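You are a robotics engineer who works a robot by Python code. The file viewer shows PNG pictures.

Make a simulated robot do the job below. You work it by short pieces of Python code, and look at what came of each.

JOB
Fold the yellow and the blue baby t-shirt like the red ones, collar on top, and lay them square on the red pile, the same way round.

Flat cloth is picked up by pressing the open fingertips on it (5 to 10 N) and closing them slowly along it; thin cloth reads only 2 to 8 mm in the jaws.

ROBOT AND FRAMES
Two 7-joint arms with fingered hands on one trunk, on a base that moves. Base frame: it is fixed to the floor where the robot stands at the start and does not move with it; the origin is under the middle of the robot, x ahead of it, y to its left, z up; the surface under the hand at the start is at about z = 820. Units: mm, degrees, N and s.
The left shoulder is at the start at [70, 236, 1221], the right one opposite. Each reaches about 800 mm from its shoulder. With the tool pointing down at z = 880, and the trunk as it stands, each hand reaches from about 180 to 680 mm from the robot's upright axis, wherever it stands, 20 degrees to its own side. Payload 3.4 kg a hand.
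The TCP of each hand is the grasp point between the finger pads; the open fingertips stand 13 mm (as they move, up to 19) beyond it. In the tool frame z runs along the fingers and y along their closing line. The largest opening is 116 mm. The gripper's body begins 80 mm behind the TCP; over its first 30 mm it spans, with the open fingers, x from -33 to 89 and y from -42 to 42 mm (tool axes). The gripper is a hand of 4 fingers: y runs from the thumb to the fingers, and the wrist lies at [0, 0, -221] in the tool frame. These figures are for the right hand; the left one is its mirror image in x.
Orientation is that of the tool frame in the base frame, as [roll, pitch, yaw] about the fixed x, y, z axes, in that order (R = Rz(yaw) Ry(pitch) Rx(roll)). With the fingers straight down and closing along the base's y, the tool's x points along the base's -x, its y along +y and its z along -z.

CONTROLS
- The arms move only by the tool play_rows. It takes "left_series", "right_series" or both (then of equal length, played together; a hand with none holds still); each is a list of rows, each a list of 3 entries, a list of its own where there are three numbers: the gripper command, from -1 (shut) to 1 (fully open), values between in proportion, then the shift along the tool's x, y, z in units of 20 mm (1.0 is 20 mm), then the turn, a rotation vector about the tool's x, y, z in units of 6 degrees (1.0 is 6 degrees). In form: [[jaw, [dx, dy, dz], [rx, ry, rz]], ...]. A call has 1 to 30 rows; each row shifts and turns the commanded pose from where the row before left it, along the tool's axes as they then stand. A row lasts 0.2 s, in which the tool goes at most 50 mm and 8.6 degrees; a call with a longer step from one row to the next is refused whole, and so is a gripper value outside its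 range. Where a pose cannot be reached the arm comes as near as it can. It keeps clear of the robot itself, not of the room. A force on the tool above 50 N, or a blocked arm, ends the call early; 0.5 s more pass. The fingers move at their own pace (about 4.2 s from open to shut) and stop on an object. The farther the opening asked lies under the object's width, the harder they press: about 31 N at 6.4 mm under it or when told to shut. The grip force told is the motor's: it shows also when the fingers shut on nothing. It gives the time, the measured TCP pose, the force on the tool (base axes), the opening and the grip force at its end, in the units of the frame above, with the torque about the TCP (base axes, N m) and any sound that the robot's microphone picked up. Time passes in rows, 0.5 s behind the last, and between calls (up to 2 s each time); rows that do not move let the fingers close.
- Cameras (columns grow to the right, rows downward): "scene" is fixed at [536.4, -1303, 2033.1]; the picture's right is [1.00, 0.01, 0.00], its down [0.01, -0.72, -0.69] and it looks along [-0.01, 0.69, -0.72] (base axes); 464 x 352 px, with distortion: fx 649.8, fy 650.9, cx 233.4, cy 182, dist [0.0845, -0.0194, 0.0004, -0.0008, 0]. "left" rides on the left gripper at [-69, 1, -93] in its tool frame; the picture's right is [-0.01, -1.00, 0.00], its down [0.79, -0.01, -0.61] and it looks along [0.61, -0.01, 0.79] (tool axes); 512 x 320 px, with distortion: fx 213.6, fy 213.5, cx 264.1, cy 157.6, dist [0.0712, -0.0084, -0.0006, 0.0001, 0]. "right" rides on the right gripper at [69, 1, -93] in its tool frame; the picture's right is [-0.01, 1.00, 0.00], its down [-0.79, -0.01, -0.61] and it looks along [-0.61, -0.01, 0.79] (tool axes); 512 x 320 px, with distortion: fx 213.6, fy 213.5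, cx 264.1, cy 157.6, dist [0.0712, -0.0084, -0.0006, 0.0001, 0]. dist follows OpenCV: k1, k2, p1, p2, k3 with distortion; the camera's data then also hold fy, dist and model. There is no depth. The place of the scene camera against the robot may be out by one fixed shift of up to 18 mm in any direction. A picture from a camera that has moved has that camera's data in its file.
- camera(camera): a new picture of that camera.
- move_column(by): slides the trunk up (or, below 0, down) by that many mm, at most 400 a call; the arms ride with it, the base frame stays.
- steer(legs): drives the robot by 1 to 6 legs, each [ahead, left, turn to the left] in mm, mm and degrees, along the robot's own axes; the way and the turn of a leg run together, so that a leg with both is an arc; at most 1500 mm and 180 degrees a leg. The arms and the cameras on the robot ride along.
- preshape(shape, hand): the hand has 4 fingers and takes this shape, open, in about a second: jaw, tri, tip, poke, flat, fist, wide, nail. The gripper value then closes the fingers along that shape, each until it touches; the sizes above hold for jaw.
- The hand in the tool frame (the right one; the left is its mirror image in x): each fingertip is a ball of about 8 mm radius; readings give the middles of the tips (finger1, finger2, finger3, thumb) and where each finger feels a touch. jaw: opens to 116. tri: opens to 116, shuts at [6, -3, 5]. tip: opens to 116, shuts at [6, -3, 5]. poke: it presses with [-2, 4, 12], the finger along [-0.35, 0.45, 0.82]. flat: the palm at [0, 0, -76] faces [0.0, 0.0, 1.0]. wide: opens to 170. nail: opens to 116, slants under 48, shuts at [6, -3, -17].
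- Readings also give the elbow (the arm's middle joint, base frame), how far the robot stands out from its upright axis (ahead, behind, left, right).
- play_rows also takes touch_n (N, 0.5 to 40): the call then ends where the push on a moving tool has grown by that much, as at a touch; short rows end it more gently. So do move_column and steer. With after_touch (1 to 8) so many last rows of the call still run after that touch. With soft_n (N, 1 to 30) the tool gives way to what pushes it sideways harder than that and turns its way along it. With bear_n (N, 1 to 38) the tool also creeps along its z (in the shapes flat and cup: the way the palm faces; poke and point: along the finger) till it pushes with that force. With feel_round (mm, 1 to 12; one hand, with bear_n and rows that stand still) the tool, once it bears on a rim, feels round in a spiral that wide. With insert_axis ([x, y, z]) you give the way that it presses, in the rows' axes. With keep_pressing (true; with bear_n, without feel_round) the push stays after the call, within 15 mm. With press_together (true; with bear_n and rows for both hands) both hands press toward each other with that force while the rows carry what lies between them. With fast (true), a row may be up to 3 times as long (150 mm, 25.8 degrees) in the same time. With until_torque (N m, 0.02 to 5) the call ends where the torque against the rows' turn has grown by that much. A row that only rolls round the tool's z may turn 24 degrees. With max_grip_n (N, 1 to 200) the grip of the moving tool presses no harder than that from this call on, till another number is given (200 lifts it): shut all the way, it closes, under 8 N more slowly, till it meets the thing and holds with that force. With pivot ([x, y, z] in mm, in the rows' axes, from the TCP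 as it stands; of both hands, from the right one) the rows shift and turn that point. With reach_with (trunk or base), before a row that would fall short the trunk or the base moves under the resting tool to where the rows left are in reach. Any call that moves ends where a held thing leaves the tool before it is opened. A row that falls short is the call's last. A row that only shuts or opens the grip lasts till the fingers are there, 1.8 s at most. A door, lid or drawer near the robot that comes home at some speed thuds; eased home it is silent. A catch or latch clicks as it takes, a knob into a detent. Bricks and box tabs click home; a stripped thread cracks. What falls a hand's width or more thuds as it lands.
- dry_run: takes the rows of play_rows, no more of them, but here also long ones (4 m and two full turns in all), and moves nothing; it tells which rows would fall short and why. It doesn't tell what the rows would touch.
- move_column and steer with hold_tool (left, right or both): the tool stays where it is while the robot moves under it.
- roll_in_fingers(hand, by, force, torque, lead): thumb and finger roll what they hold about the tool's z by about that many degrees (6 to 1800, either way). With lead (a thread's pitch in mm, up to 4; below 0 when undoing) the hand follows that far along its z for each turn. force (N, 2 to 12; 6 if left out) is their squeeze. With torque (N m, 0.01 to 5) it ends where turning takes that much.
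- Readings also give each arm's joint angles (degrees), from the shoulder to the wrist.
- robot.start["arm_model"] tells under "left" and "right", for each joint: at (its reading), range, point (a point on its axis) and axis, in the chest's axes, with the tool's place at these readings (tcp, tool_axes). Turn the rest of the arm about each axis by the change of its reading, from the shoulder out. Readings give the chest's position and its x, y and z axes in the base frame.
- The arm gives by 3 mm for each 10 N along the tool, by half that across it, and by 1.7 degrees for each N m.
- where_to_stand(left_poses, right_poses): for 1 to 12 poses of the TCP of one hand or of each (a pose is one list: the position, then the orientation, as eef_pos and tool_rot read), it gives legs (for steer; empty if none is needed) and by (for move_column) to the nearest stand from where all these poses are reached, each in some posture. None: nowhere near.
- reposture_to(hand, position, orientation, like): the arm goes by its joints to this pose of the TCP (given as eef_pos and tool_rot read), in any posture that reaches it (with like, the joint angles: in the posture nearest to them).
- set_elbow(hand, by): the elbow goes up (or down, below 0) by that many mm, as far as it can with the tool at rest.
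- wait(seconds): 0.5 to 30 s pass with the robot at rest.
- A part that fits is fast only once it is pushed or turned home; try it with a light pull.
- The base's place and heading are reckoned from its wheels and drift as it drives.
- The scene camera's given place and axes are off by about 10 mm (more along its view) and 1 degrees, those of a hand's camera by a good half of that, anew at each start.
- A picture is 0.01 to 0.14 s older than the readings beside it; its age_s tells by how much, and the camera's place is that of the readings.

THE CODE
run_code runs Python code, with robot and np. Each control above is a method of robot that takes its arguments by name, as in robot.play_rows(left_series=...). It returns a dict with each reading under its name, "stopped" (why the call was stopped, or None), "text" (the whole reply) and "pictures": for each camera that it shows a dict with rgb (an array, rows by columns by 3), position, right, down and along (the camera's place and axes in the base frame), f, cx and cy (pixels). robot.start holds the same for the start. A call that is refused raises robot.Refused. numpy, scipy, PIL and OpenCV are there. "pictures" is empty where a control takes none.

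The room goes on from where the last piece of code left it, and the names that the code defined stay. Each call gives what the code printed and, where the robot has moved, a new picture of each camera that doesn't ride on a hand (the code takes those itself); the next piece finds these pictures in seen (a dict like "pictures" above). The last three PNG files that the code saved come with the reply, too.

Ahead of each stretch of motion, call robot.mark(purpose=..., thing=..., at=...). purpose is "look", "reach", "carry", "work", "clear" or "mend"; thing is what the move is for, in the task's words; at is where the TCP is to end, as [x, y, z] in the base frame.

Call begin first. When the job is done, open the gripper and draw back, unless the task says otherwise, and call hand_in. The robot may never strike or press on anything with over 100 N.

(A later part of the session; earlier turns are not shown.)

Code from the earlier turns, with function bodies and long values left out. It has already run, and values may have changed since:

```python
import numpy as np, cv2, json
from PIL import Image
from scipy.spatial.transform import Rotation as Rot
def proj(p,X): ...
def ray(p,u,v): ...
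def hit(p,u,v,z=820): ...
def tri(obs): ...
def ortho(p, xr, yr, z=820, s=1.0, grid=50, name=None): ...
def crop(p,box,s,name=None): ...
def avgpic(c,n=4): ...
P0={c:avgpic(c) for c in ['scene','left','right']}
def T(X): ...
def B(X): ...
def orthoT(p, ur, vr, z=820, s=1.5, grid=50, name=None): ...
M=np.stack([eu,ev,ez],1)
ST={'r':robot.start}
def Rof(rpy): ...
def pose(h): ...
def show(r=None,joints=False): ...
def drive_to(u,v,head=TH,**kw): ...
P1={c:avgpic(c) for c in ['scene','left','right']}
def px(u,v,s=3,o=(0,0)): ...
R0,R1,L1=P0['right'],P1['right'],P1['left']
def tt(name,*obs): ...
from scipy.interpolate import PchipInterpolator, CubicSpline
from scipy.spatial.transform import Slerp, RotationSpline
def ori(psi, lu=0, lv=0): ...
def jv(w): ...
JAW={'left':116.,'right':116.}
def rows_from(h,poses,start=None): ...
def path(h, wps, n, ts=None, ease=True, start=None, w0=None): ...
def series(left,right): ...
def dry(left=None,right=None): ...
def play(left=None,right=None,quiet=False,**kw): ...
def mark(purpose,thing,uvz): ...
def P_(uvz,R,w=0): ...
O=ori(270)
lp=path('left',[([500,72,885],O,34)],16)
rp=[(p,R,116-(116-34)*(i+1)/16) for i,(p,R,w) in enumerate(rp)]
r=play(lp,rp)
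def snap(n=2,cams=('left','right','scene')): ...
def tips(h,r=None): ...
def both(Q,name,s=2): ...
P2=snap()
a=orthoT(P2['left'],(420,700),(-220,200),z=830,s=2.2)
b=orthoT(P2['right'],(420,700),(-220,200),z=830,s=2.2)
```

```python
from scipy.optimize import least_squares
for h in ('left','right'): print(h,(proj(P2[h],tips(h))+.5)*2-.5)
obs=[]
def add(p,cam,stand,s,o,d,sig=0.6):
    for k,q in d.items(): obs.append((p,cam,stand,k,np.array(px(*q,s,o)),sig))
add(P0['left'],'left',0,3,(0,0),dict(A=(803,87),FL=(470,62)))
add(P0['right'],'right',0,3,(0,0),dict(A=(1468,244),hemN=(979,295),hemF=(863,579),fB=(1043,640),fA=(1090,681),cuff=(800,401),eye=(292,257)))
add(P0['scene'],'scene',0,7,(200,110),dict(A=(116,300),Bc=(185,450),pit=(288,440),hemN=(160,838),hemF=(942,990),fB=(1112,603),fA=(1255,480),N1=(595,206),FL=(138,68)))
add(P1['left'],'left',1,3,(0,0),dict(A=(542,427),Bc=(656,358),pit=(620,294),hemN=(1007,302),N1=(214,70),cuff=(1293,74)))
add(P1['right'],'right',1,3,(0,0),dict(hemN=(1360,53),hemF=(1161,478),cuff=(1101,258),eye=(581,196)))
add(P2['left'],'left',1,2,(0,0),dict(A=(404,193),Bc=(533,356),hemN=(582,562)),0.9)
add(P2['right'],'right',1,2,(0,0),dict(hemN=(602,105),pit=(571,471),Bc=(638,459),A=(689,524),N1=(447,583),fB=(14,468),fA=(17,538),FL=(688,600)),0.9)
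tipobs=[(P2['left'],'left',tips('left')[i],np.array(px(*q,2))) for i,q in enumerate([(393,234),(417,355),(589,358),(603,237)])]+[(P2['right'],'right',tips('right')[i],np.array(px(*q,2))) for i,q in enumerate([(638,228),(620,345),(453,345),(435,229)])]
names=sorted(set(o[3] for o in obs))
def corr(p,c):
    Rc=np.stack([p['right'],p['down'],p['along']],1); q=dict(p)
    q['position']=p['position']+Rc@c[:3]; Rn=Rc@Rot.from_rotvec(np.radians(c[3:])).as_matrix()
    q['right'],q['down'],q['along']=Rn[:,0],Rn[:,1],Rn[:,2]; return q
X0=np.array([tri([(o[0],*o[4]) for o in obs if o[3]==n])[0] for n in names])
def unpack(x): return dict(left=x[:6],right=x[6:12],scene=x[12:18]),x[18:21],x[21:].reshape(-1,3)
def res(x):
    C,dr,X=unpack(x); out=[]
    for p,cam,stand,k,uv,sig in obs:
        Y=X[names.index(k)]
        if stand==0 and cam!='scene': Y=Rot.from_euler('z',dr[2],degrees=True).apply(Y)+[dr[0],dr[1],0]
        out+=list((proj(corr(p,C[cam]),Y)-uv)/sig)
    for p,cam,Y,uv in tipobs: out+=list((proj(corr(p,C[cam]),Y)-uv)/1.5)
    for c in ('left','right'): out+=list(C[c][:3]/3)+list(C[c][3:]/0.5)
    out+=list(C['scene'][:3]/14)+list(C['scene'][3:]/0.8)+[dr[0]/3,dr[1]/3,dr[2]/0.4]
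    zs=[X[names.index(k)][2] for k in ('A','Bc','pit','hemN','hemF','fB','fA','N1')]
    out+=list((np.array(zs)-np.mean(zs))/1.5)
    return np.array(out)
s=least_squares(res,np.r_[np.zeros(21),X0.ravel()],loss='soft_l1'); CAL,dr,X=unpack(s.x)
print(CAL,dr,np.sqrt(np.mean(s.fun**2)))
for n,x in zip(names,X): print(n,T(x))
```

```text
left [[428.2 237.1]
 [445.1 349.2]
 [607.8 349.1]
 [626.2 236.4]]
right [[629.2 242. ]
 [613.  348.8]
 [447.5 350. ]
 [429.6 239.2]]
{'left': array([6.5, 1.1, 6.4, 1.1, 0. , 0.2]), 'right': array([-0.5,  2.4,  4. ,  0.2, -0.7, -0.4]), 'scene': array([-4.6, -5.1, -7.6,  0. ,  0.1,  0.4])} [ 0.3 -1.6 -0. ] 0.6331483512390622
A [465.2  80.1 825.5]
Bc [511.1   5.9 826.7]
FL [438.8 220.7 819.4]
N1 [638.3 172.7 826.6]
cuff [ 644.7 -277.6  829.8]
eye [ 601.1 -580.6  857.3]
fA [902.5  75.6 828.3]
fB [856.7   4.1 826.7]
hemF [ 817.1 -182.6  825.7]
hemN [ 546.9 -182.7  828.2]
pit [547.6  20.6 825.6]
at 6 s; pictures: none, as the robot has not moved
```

```python
_avg=avgpic
def avgpic(c,n=2): return corr(_avg(c,n),CAL[c])
A=np.array([465.2,80.1]); Bc=np.array([511.1,5.9]); d=(Bc-A)/np.linalg.norm(Bc-A); nrm=np.array([-d[1],d[0]])
gL=A+d*29+nrm*28; psiL=np.degrees(np.arctan2(d[1],d[0]))%360; print(gL,psiL,nrm)
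gR=np.array([574,-153.])
mark('reach','yellow t-shirt, near sleeve and hem corner',[*gL,838])
lp=path('left',[([*gL,845],ori(psiL),34)],6); rp=path('right',[([*gR,845],O,34)],6)
play(lp,rp)
def still(h,n,w=None):
    p,R=pose(h); return [(p,R,JAW[h] if w is None else w)]*n
r=play(still('left',6),still('right',6),bear_n=7); print(r['text'])
```

```text
[504.3  70.2] 301.7408680637221 [0.9 0.5]
t 8.0 stopped None
left uvz [503.7  70.7 845.1] rpy [179.9   0.1 -58.1] F [0.4 0.2 0.6] w 33.6 g 0.1 elbow [ 426.5  360.  1125. ] 
right uvz [ 574.3 -152.5  845.2] rpy [-179.9   -0.2  -89.7] F [-0.3 -0.4  0.6] w 34.4 g 0.0 elbow [ 499.  -392.2 1241. ] 
left joints allow a turn about the tool's z of: [290.0, -90.0]
right joints allow a turn about the tool's z of: [90.0, -250.0]
t 9.7 stopped None
left uvz [503.3  70.7 835.8] rpy [179.9   0.1 -58.1] F [ 0.9 -0.2  2. ] w 33.6 g 0.0 elbow [ 425.7  358.9 1121. ] 
right uvz [ 574.2 -152.4  835.1] rpy [-179.7   -0.2  -89.7] F [ 0.3 -0.4  5.2] w 34.5 g 0.2 elbow [ 500.5 -389.9 1234. ] 
left joints allow a turn about the tool's z of: [300.0, -100.0]
right joints allow a turn about the tool's z of: [90.0, -250.0]
time_s: 9.7
left_eef_pos: [506.6, -41.2, 835.8]
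left_tool_rot: [179.9, 0.1, -70.7]
left_force: [0.8, -0.4, 2.0]
left_mean force: [0.14, -0.19, 0.72]
left_ft_torque: [0.02, 0.09, 0.01]
left_width: 33.6
left_grasp_force: 0.0
left_shape: jaw
left_fingertips: [[-18.8, 24.8, 4.9], [19.3, 24.9, 5.4], [18.7, -24.9, 5.3], [-19.4, -24.8, 5.0]]
left_joint angles: [62.6, 45.5, -94.7, 122.9, -119.7, 80.8, 112.1]
left_elbow: [494.0, 257.0, 1121.0]
right_eef_pos: [526.9, -274.4, 835.1]
right_tool_rot: [-179.7, -0.2, -102.4]
right_force: [0.2, -0.5, 5.2]
right_mean force: [0.12, -0.38, 1.31]
right_ft_torque: [0.01, -0.09, 0.0]
right_width: 34.5
right_grasp_force: 0.2
right_shape: jaw
right_fingertips: [[17.7, 25.2, 4.1], [-18.9, 25.3, 4.6], [-19.1, -25.5, 4.8], [18.8, -25.2, 4.4]]
right_joint angles: [97.1, 26.6, -128.2, 107.1, -94.9, 54.8, 80.3]
right_elbow: [403.0, -490.0, 1234.0]
left joints allow a turn about the tool's z of: [300.0, -100.0]
right joints allow a turn about the tool's z of: [90.0, -250.0]
trunk travel left (down, up): [-728.0, 212.0]
robot x, y, heading: [155.9, -89.6, -11.8]
stands out: [460.0, 260.0, 470.0, 410.0]
chest position: [158.9, -91.5, 1220.3]
chest axes: [[0.9778, -0.2096, -0.002], [0.2096, 0.9778, -0.0002], [0.002, -0.0002, 1.0]]
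at 10 s; pictures: scene
```

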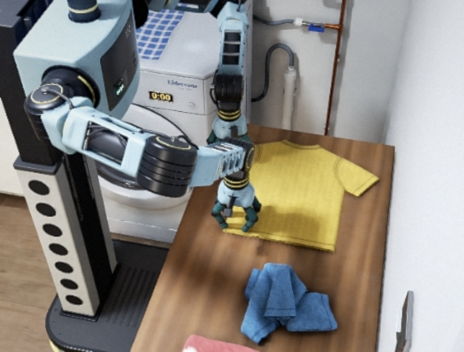

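```python
def close_rows(h,shift,pre=4,post=4,step=4.2):
    # shift: table-frame unit vector toward the fingers that stay still (or zeros)
    p,R=pose(h); w0=JAW[h]; out=[(p,R,w0)]*pre; w=w0; sh=B(list(shift)+[0]*(3-len(shift)))
    while w>4:
        w=max(w-step,4); out.append((p+sh*(w0-w)/2,R,w if w>11 else 0))
    return out+[(out[-1][0],R,0)]*post
def pad(a,b):
    n=max(len(a),len(b)); return a+[a[-1]]*(n-len(a)),b+[b[-1]]*(n-len(b))
mark('work','yellow t-shirt, pinch the near edge',[*(gL+nrm*15),835])
r=play(*pad(close_rows('left',nrm),close_rows('right',[1,0])),bear_n=7)
print([l for l in r['text'].split('\n') if 'finger' in l or 'touch' in l or 'mean' in l])
P3=snap(); both(P3,'a.png'); crop(P3['scene'],(170,100,410,352),4,'b.png');
```

```text
t 13.1 stopped None
left uvz [515.9  77.9 832.6] rpy [180.   -0.1 -58.1] F [-1.6 -1.2  6.6] w 15.1 g 31.1 elbow [ 424.1  361.7 1122. ] 
right uvz [ 588.5 -152.5  832.5] rpy [-179.8   -0.2  -89.8] F [-2.4 -0.3  6.7] w 16.1 g 30.9 elbow [ 502.8 -386.3 1230. ] 
left joints allow a turn about the tool's z of: [290.0, -70.0]
right joints allow a turn about the tool's z of: [90.0, -240.0]
['left_mean force: [-1.88, -0.77, 6.56]', 'left_fingertips: [[-19.2, 6.5, 0.3], [19.0, 7.1, 0.2], [18.7, -8.2, 0.7], [-17.5, -9.1, 2.0]]', 'right_mean force: [-2.32, 0.44, 6.49]', 'right_fingertips: [[18.3, 6.3, 0.4], [-19.0, 8.6, 1.0], [-18.8, -8.5, 0.2], [19.4, -8.3, 1.6]]']
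at 13 s; pictures: scene, a.png, b.png
```

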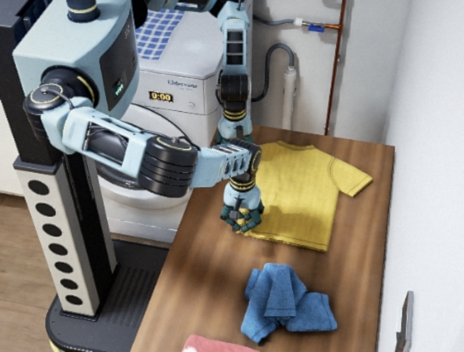

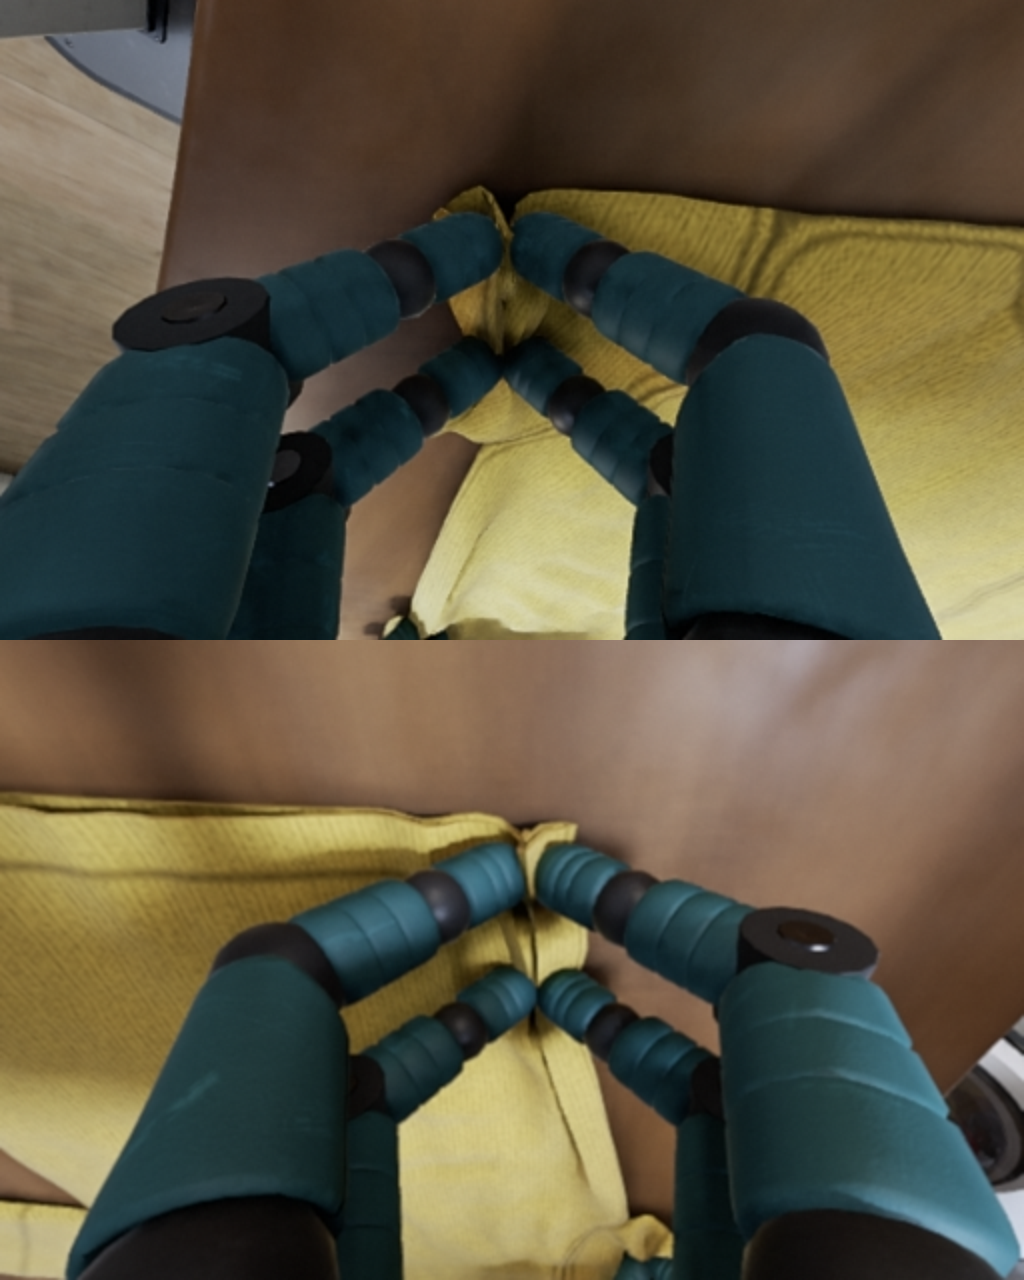

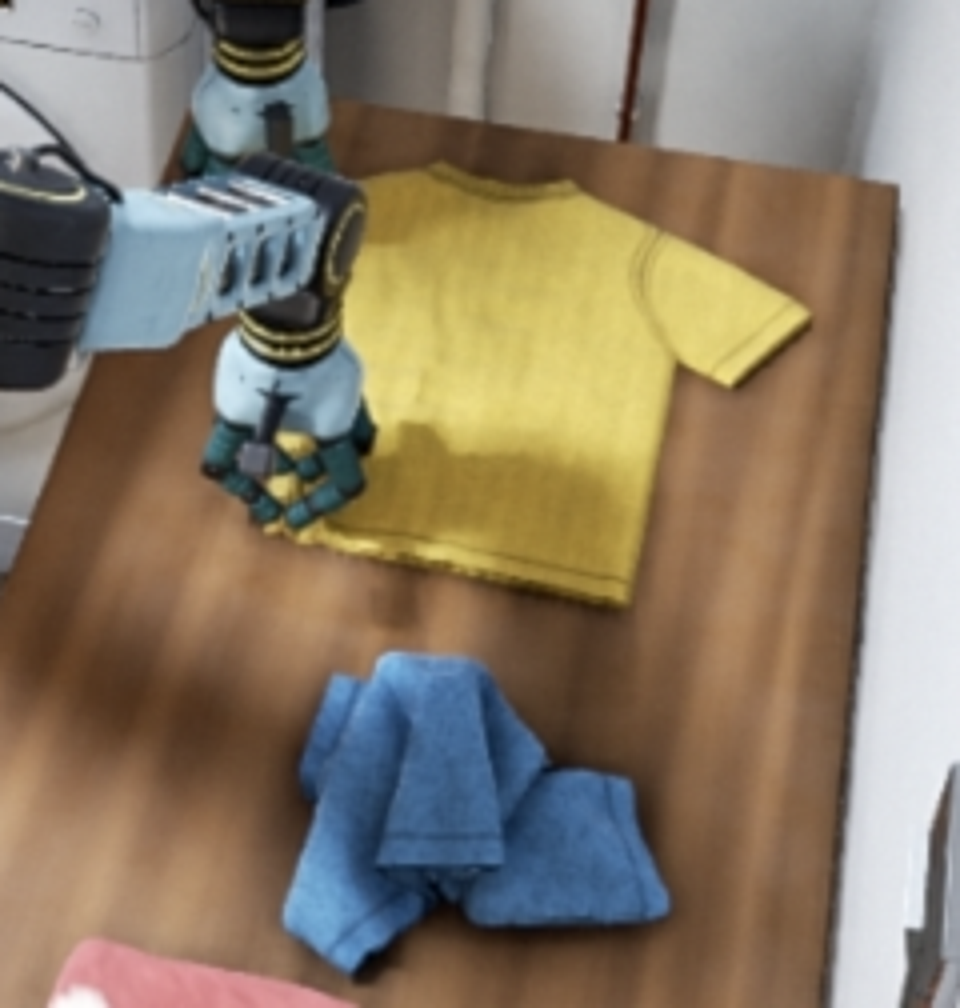

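```python
pl=T(pose('left')[0]); pr=T(pose('right')[0])
mark('work','yellow t-shirt, draw it closer by the near edge',pl+[-85,0,25])
lp=path('left',[(pl+[-6,0,12],None,0),(pl+[-85,0,25],None,0)],8,ts=[0.25,1]); rp=path('right',[(pr+[-8,0,12],None,0),(pr+[-88,0,22],None,0)],8,ts=[0.25,1])
r=play(lp,rp)
print([l for l in r['text'].split('\n') if 'finger' in l or 'touch' in l or 'mean' in l])
P4=snap(); both(P4,'a.png'); orthoT(P4['scene'],(350,960),(-500,250),z=826,s=1.8,name='b.png');
```

```text
t 15.5 stopped None
left uvz [432.   77.9 855. ] rpy [180.   0. -58.] F [ 0.6 -0.5 -0.1] w 14.8 g 30.9 elbow [ 403.9  378.6 1120. ] 
right uvz [ 501.5 -152.8  851.7] rpy [-179.8   -0.3  -89.7] F [0.6 0.5 0. ] w 15.4 g 31.0 elbow [ 491.8 -410.3 1236. ] 
left joints allow a turn about the tool's z of: [310.0, -90.0]
right joints allow a turn about the tool's z of: [80.0, -270.0]
['left_fingertips: [[-19.2, 6.5, 0.3], [19.0, 7.1, 0.2], [18.7, -8.2, 0.7], [-17.5, -9.1, 2.0]]', 'right_fingertips: [[19.0, 7.5, 0.7], [-19.0, 8.6, 1.0], [-18.8, -8.5, 0.2], [19.4, -8.3, 1.6]]']
at 19 s; pictures: scene, a.png, b.png
```

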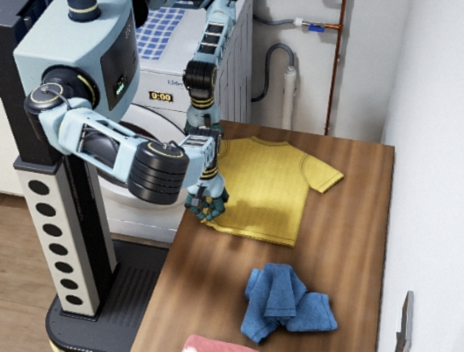

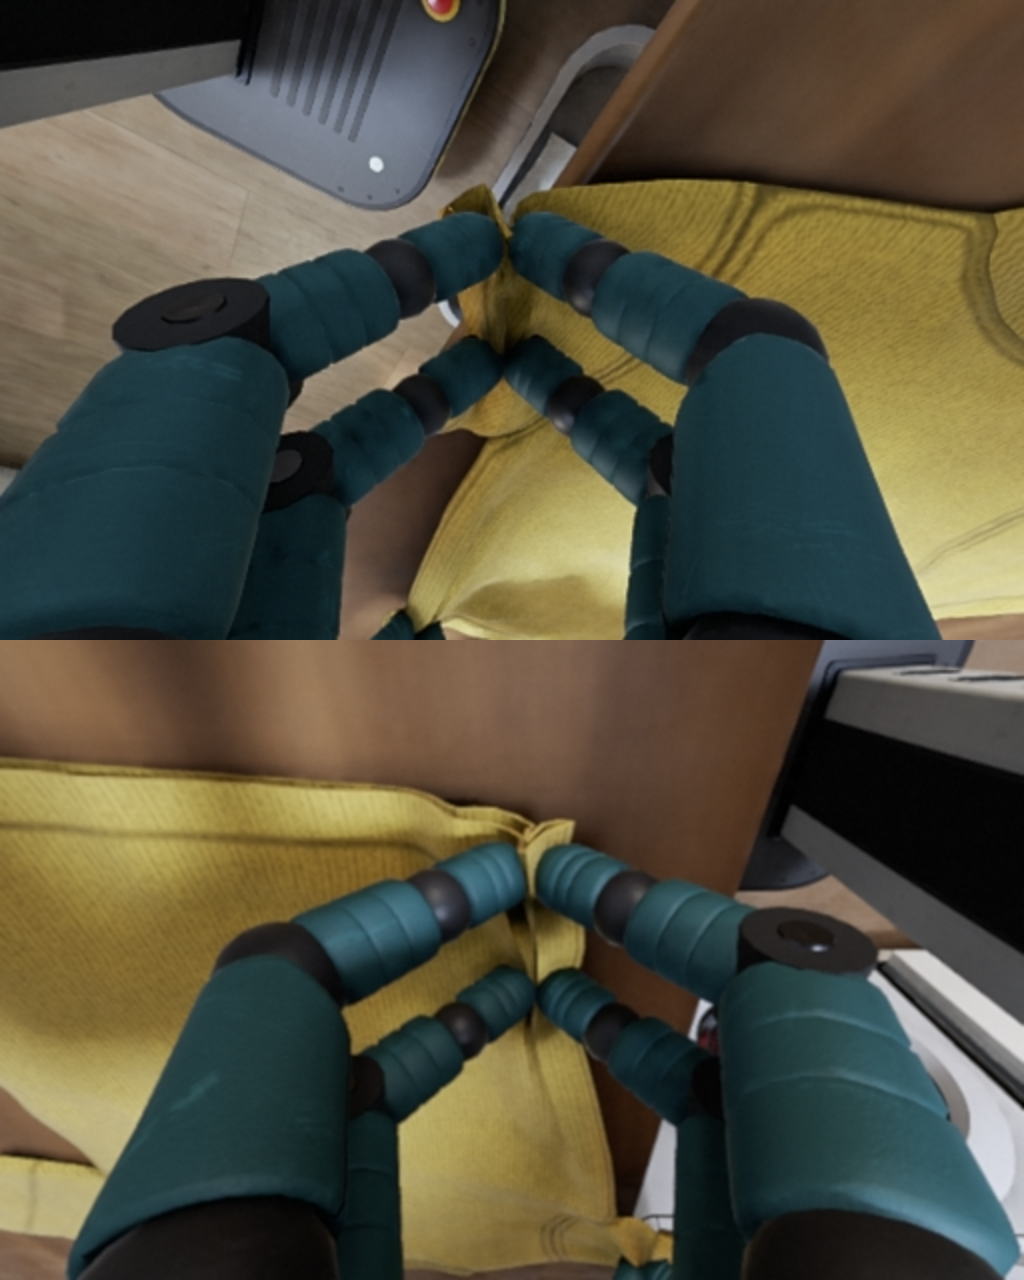

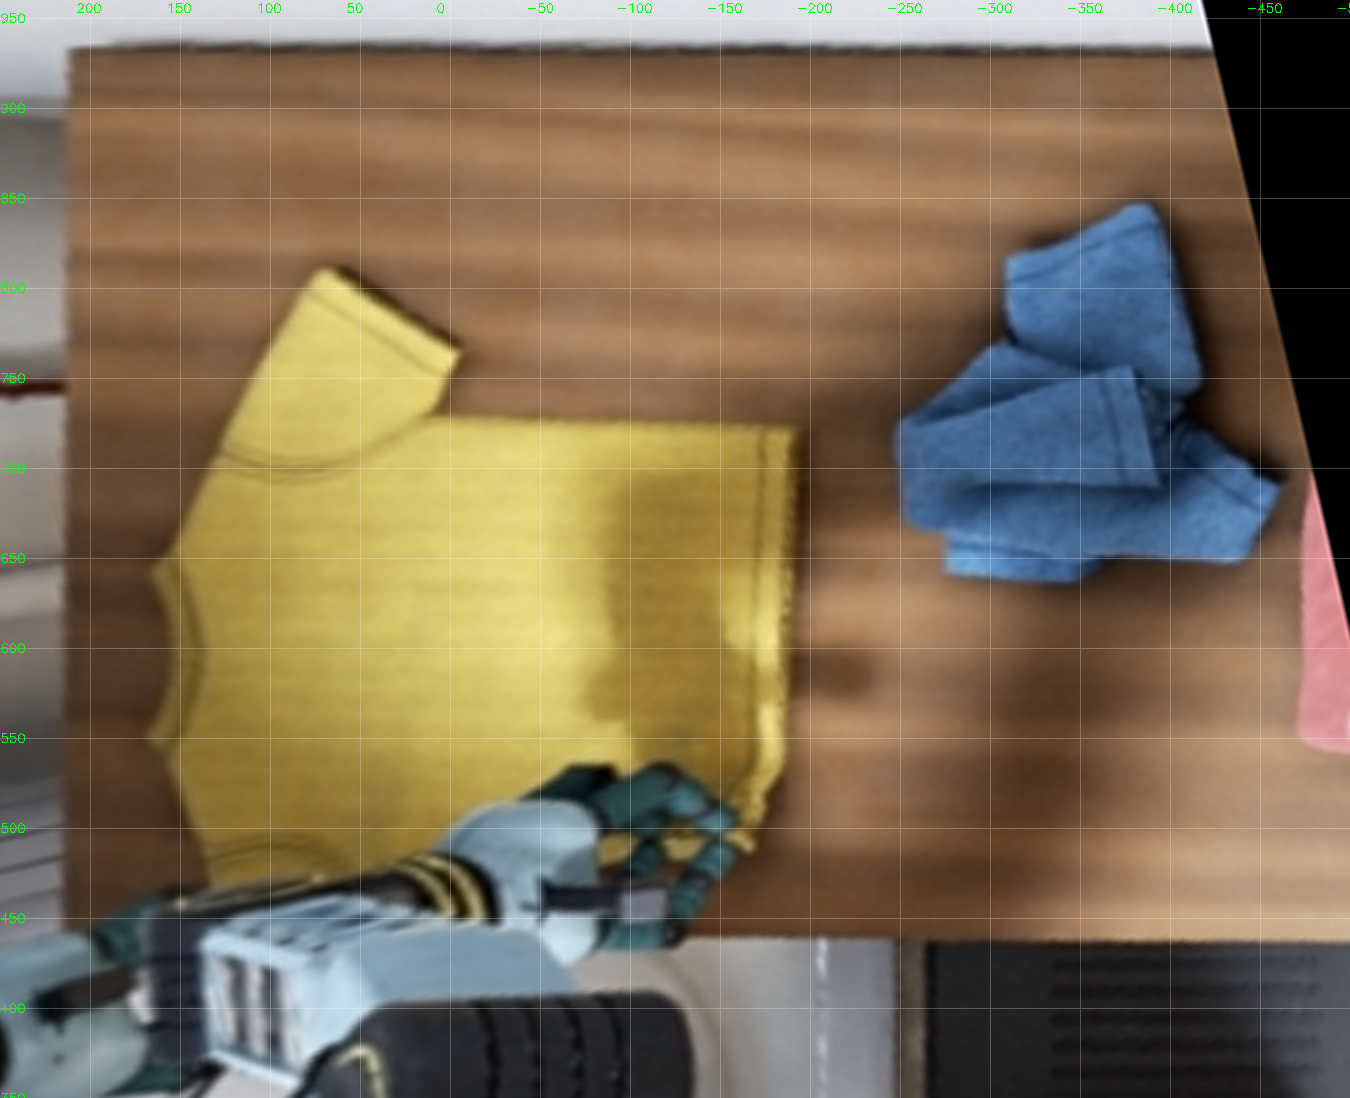

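```python
def oriR(psi,lean,ldir):
    # wrist leaning by lean toward direction ldir (deg from +u)
    return ori(psi,lean*np.cos(np.radians(ldir)),lean*np.sin(np.radians(ldir)))
mark('work','yellow t-shirt, fold the near side in',[607,78,848])
ts=[0.25,0.5,0.77,1]
lp=path('left',[([466,78,892],oriR(288,8,15),0),([520,78,908],oriR(270,18,0),0),([576,78,888],oriR(252,30,-18),0),([607,78,848],oriR(240,38,-30),0)],14,ts=ts)
rp=path('right',[([507,-153,862],ori(270,10),0),([522,-153,868],ori(270,24),0),([539,-153,860],ori(270,38),0),([549,-153,846],ori(270,48),0)],14,ts=ts)
r=dry(lp,rp)
if 'every row' in r['text']:
    play(lp,rp); show(joints=True)
    P5=snap(); both(P5,'a.png'); orthoT(P5['scene'],(350,960),(-500,250),z=826,s=1.8,name='b.png');
```

```text
left_series 14 max step 21.441664745821036 7.6622693283837915
right_series 14 max step 6.69925523199176 5.226822382927246
every row is in reach
left fingertips at the last pose, as now bent (base frame): [[618.0, -39.0, 851.0], [591.0, -66.0, 851.0], [600.0, -74.0, 842.0], [626.0, -47.0, 840.0]]
right fingertips at the last pose, as now bent (base frame): [[493.0, -286.0, 850.0], [501.0, -249.0, 851.0], [511.0, -252.0, 839.0], [503.0, -289.0, 838.0]]
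t 24.4 stopped None
left uvz [606.3  78.8 847.4] rpy [ 141.8   -0.1 -119.9] F [ 0.5 -0.6  2.6] w 14.2 g 31.4 elbow [ 499.1  192.  1127. ] 
right uvz [ 549.  -152.6  845.1] rpy [132.1   0.3 -90.3] F [-0.  -1.2 -0.5] w 14.4 g 31.1 elbow [ 507.4 -324.8 1146. ] 
left joints allow a turn about the tool's z of: [180.0, -150.0]
right joints allow a turn about the tool's z of: [140.0, -210.0]
t 24.4 stopped None
left uvz [606.3  78.8 847.4] rpy [ 141.8   -0.1 -119.9] F [ 0.5 -0.6  2.6] w 14.2 g 31.4 elbow [ 499.1  192.  1127. ] [70.8, 7.4, -96.8, 50.1, -89.7, 107.8, 14.7]
right uvz [ 549.  -152.6  845.1] rpy [132.1   0.3 -90.3] F [-0.  -1.2 -0.5] w 14.4 g 31.1 elbow [ 507.4 -324.8 1146. ] [76.7, 13.3, -114.5, 57.3, -53.4, 95.7, 39.0]
at 24 s; pictures: scene, a.png, b.png
```

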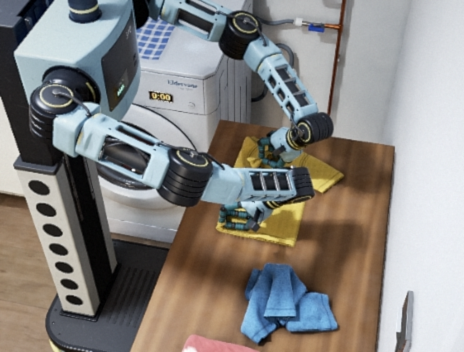

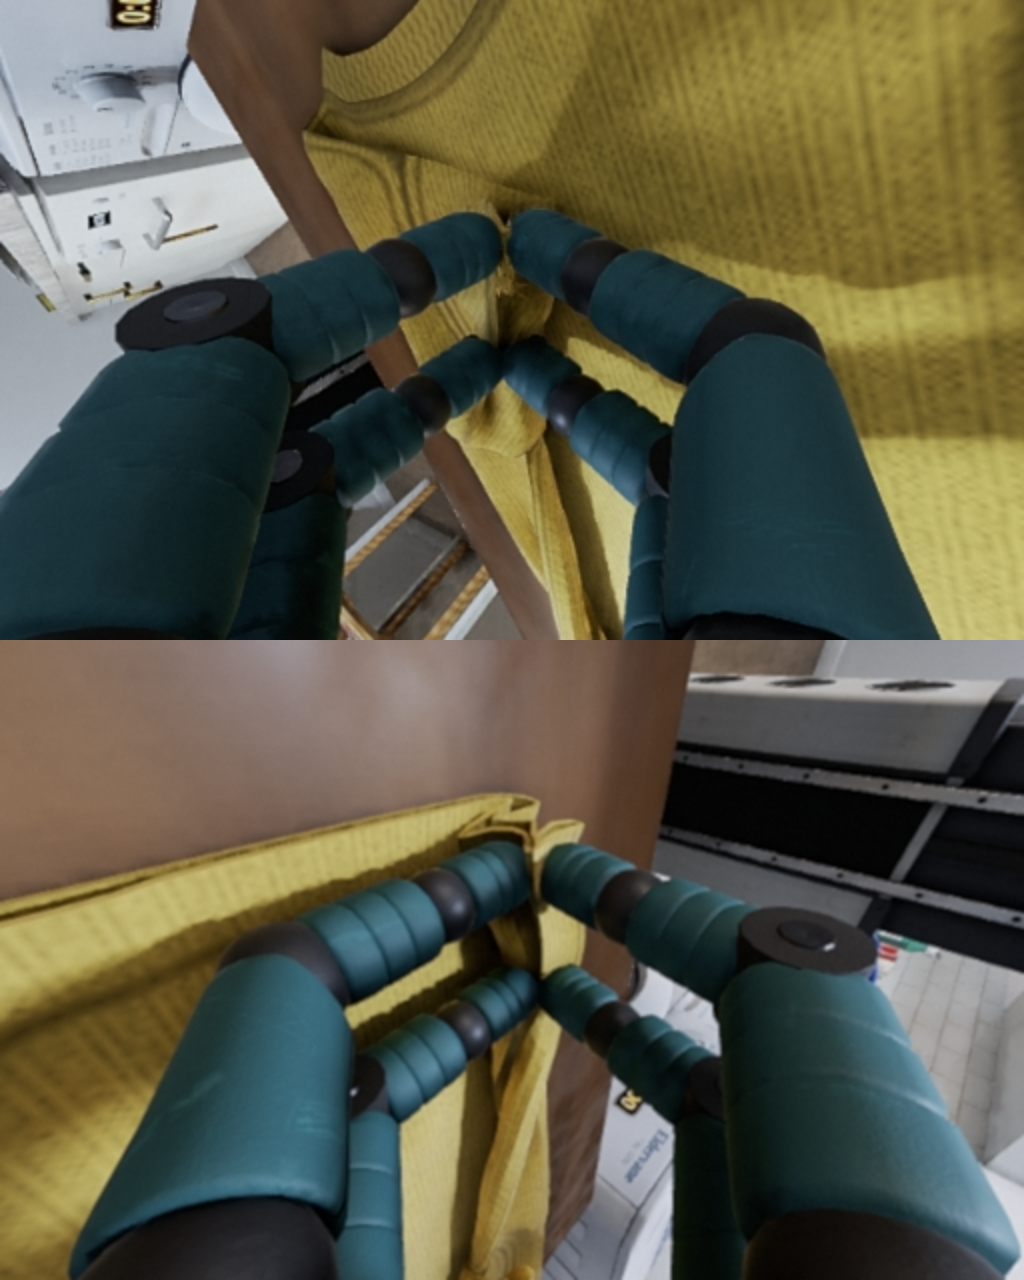

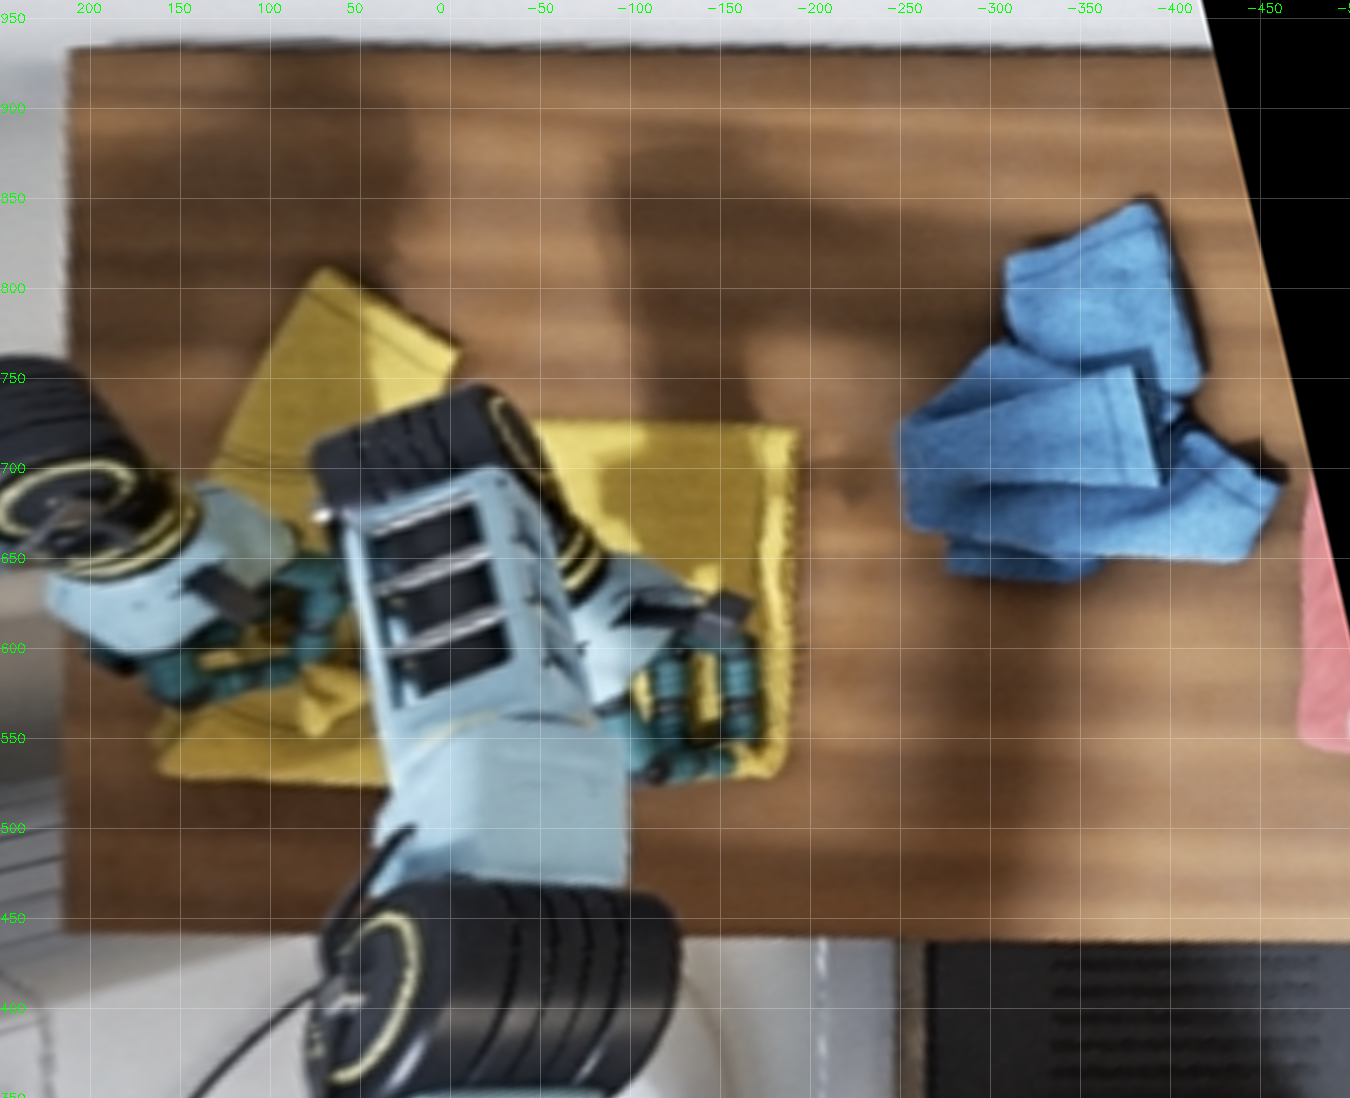

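```python
pl=T(pose('left')[0]); pr=T(pose('right')[0]); dl=np.array([np.cos(np.radians(-30)),np.sin(np.radians(-30)),0])
mark('clear','yellow t-shirt, near side',pl+dl*30+[0,0,8])
lp=path('left',[(pl+[0,0,3],None,22),(pl+dl*30+[0,0,8],oriR(240,28,-30),26)],9,ts=[0.5,1],ease=False)
rp=path('right',[(pr+[0,0,5],None,22),(pr+[28,0,8],ori(270,38),26)],9,ts=[0.5,1],ease=False)
play(lp,rp)
P6=snap(); both(P6,'a.png'); orthoT(P6['scene'],(450,850),(-250,220),z=826,s=2.8,name='b.png');
```

```text
t 27.2 stopped None
left uvz [631.5  63.6 856. ] rpy [ 151.9    0.  -120.2] F [0.1 0.4 1.6] w 23.6 g 0.1 elbow [ 501.4  208.9 1139. ] 
right uvz [ 577.8 -153.1  853.5] rpy [142.    0.1 -89.8] F [-0.7 -1.3 -0.5] w 24.8 g 0.1 elbow [ 511.3 -337.2 1168. ] 
left joints allow a turn about the tool's z of: [180.0, -150.0]
right joints allow a turn about the tool's z of: [140.0, -210.0]
at 27 s; pictures: scene, a.png, b.png
```

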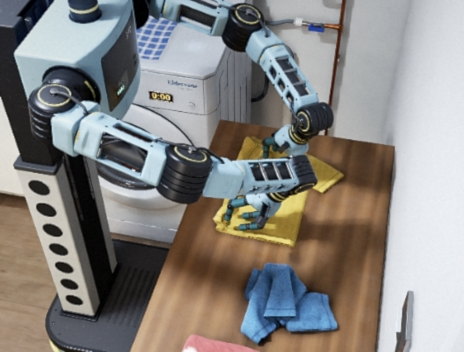

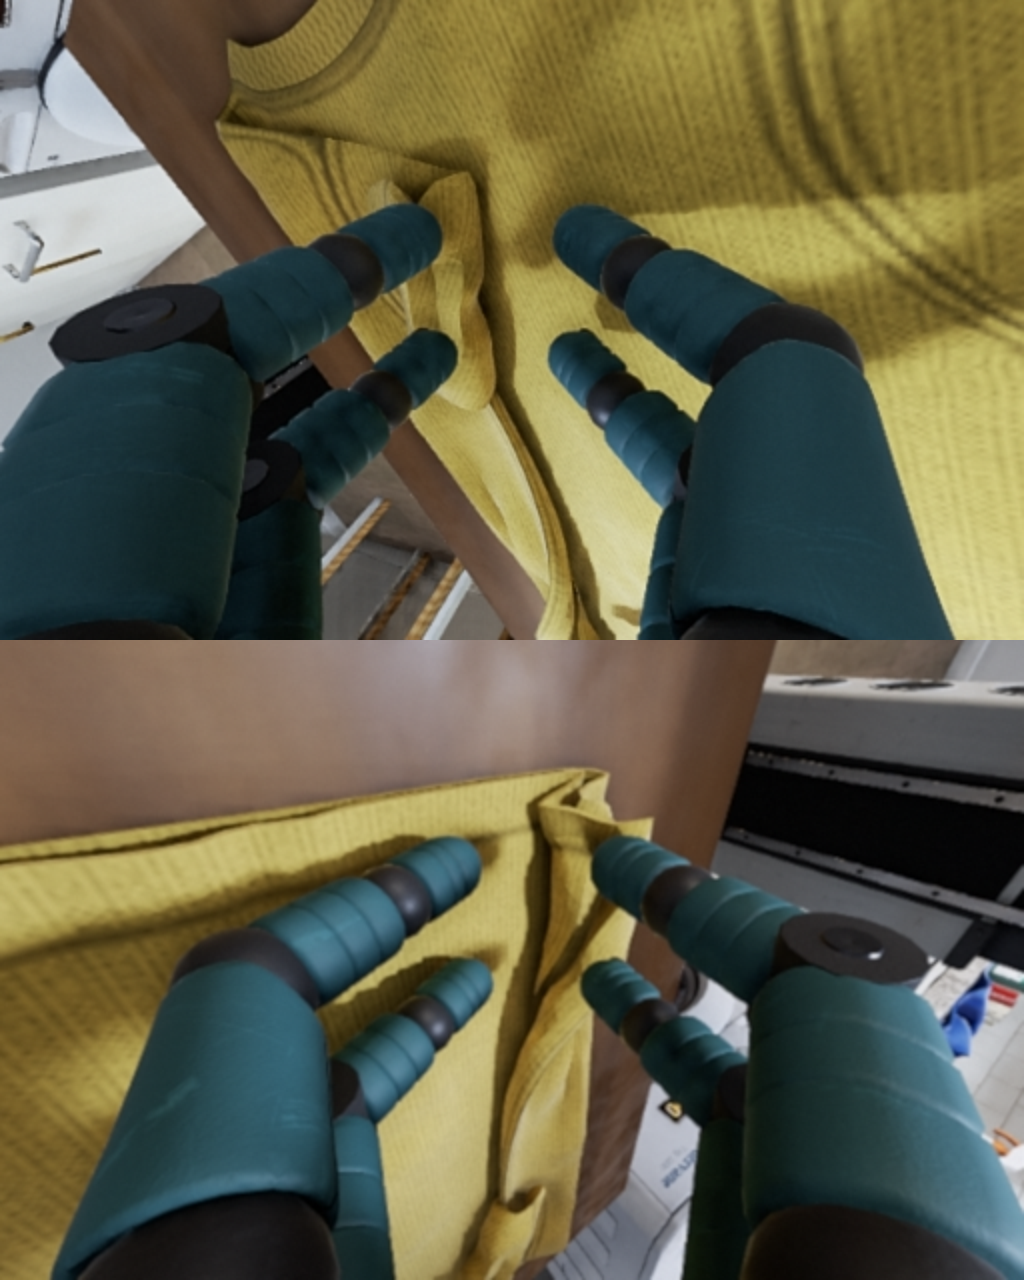

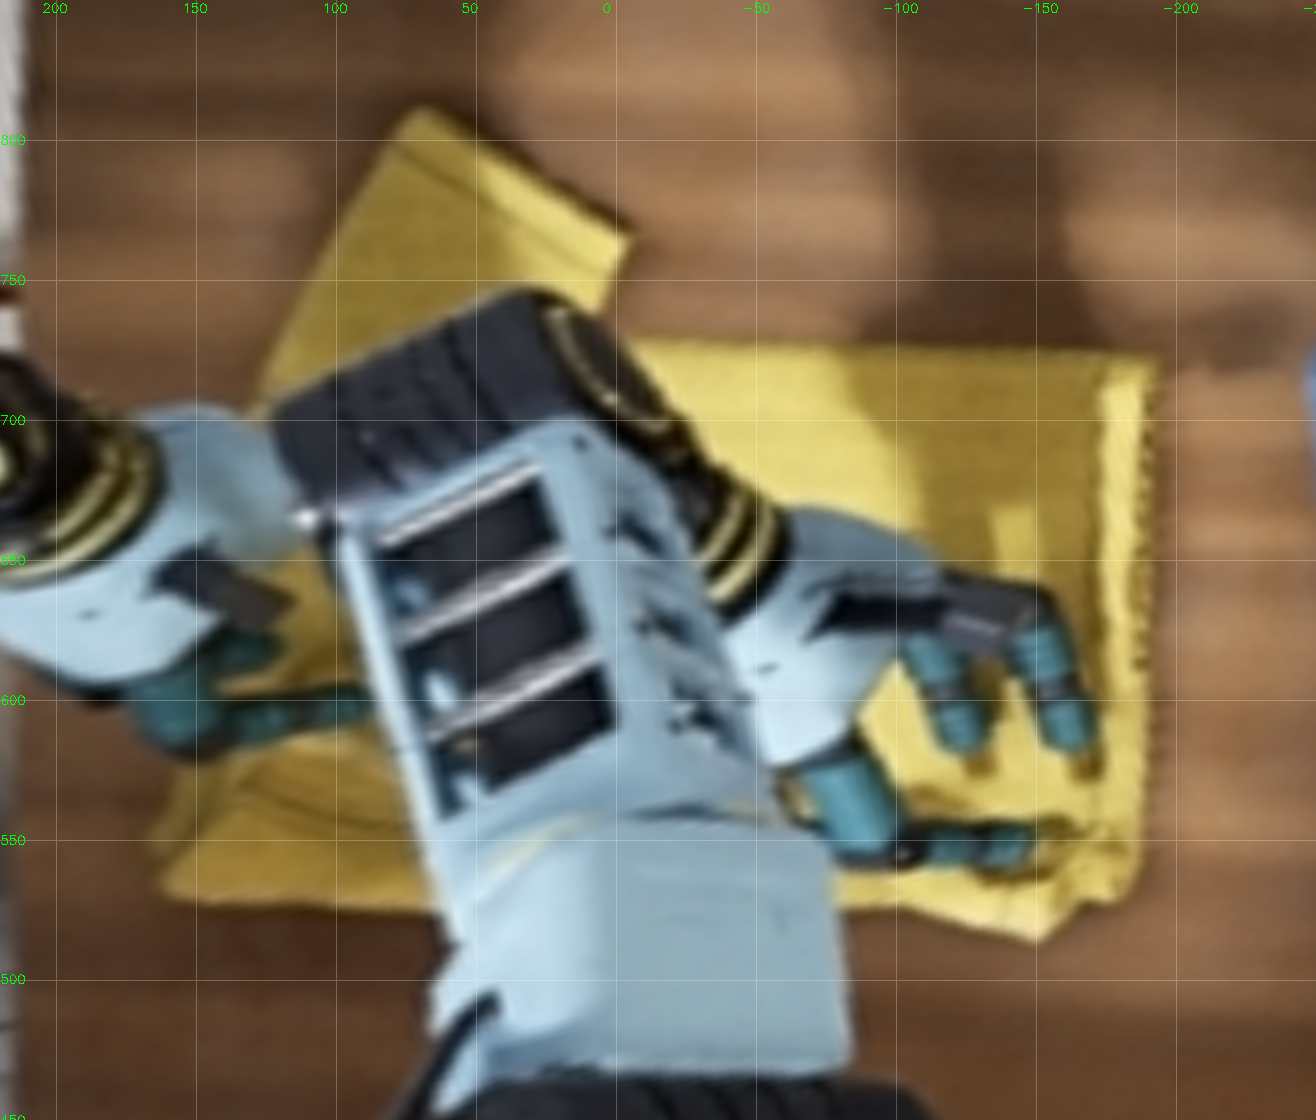

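```python
P6=snap(3); show()
def s2p(p,u,v,z=826): return tuple(proj(p,B([u,v,z])))
tt('corner',(P6['right'],px(652,179,2)),(P6['scene'],s2p(P6['scene'],514,-151)))
for z in (826,832,838): print(z,'fold1',T(hit(P6['right'],*px(607,133,2),z)),'fold2',T(hit(P6['right'],*px(538,160,2),z)))
crop(P6['right'],(200,40,400,320),4,'a.png'); crop(P6['left'],(90,20,330,320),4,'b.png'); crop(P6['scene'],(200,170,290,255),10,'c.png');
print(T(tips('right')),T(tips('left')))
```

```text
t 27.2 stopped None
left uvz [631.5  63.6 856. ] rpy [ 151.9    0.  -120.2] F [0.1 0.4 1.6] w 23.6 g 0.1 elbow [ 501.4  208.9 1139. ] 
right uvz [ 577.8 -153.1  853.5] rpy [142.    0.1 -89.8] F [-0.7 -1.3 -0.5] w 24.8 g 0.1 elbow [ 511.3 -337.2 1168. ] 
corner [ 518.3 -166.   840.5] [2.3 2.3]
826 fold1 [ 527.9 -180.7  826. ] fold2 [ 555.6 -178.   826. ]
832 fold1 [ 534.3 -183.   832. ] fold2 [ 560.3 -180.4  832. ]
838 fold1 [ 540.7 -185.2  838. ] fold2 [ 565.1 -182.8  838. ]
[[ 558.8 -172.2  861.9]
 [ 557.4 -134.2  862.1]
 [ 590.9 -133.1  837. ]
 [ 591.5 -171.7  836.4]] [[623.1  90.7 861.7]
 [604.4  57.6 862.4]
 [635.7  38.9 842. ]
 [655.2  71.4 841.6]]
at 27 s; pictures: a.png, b.png, c.png
```

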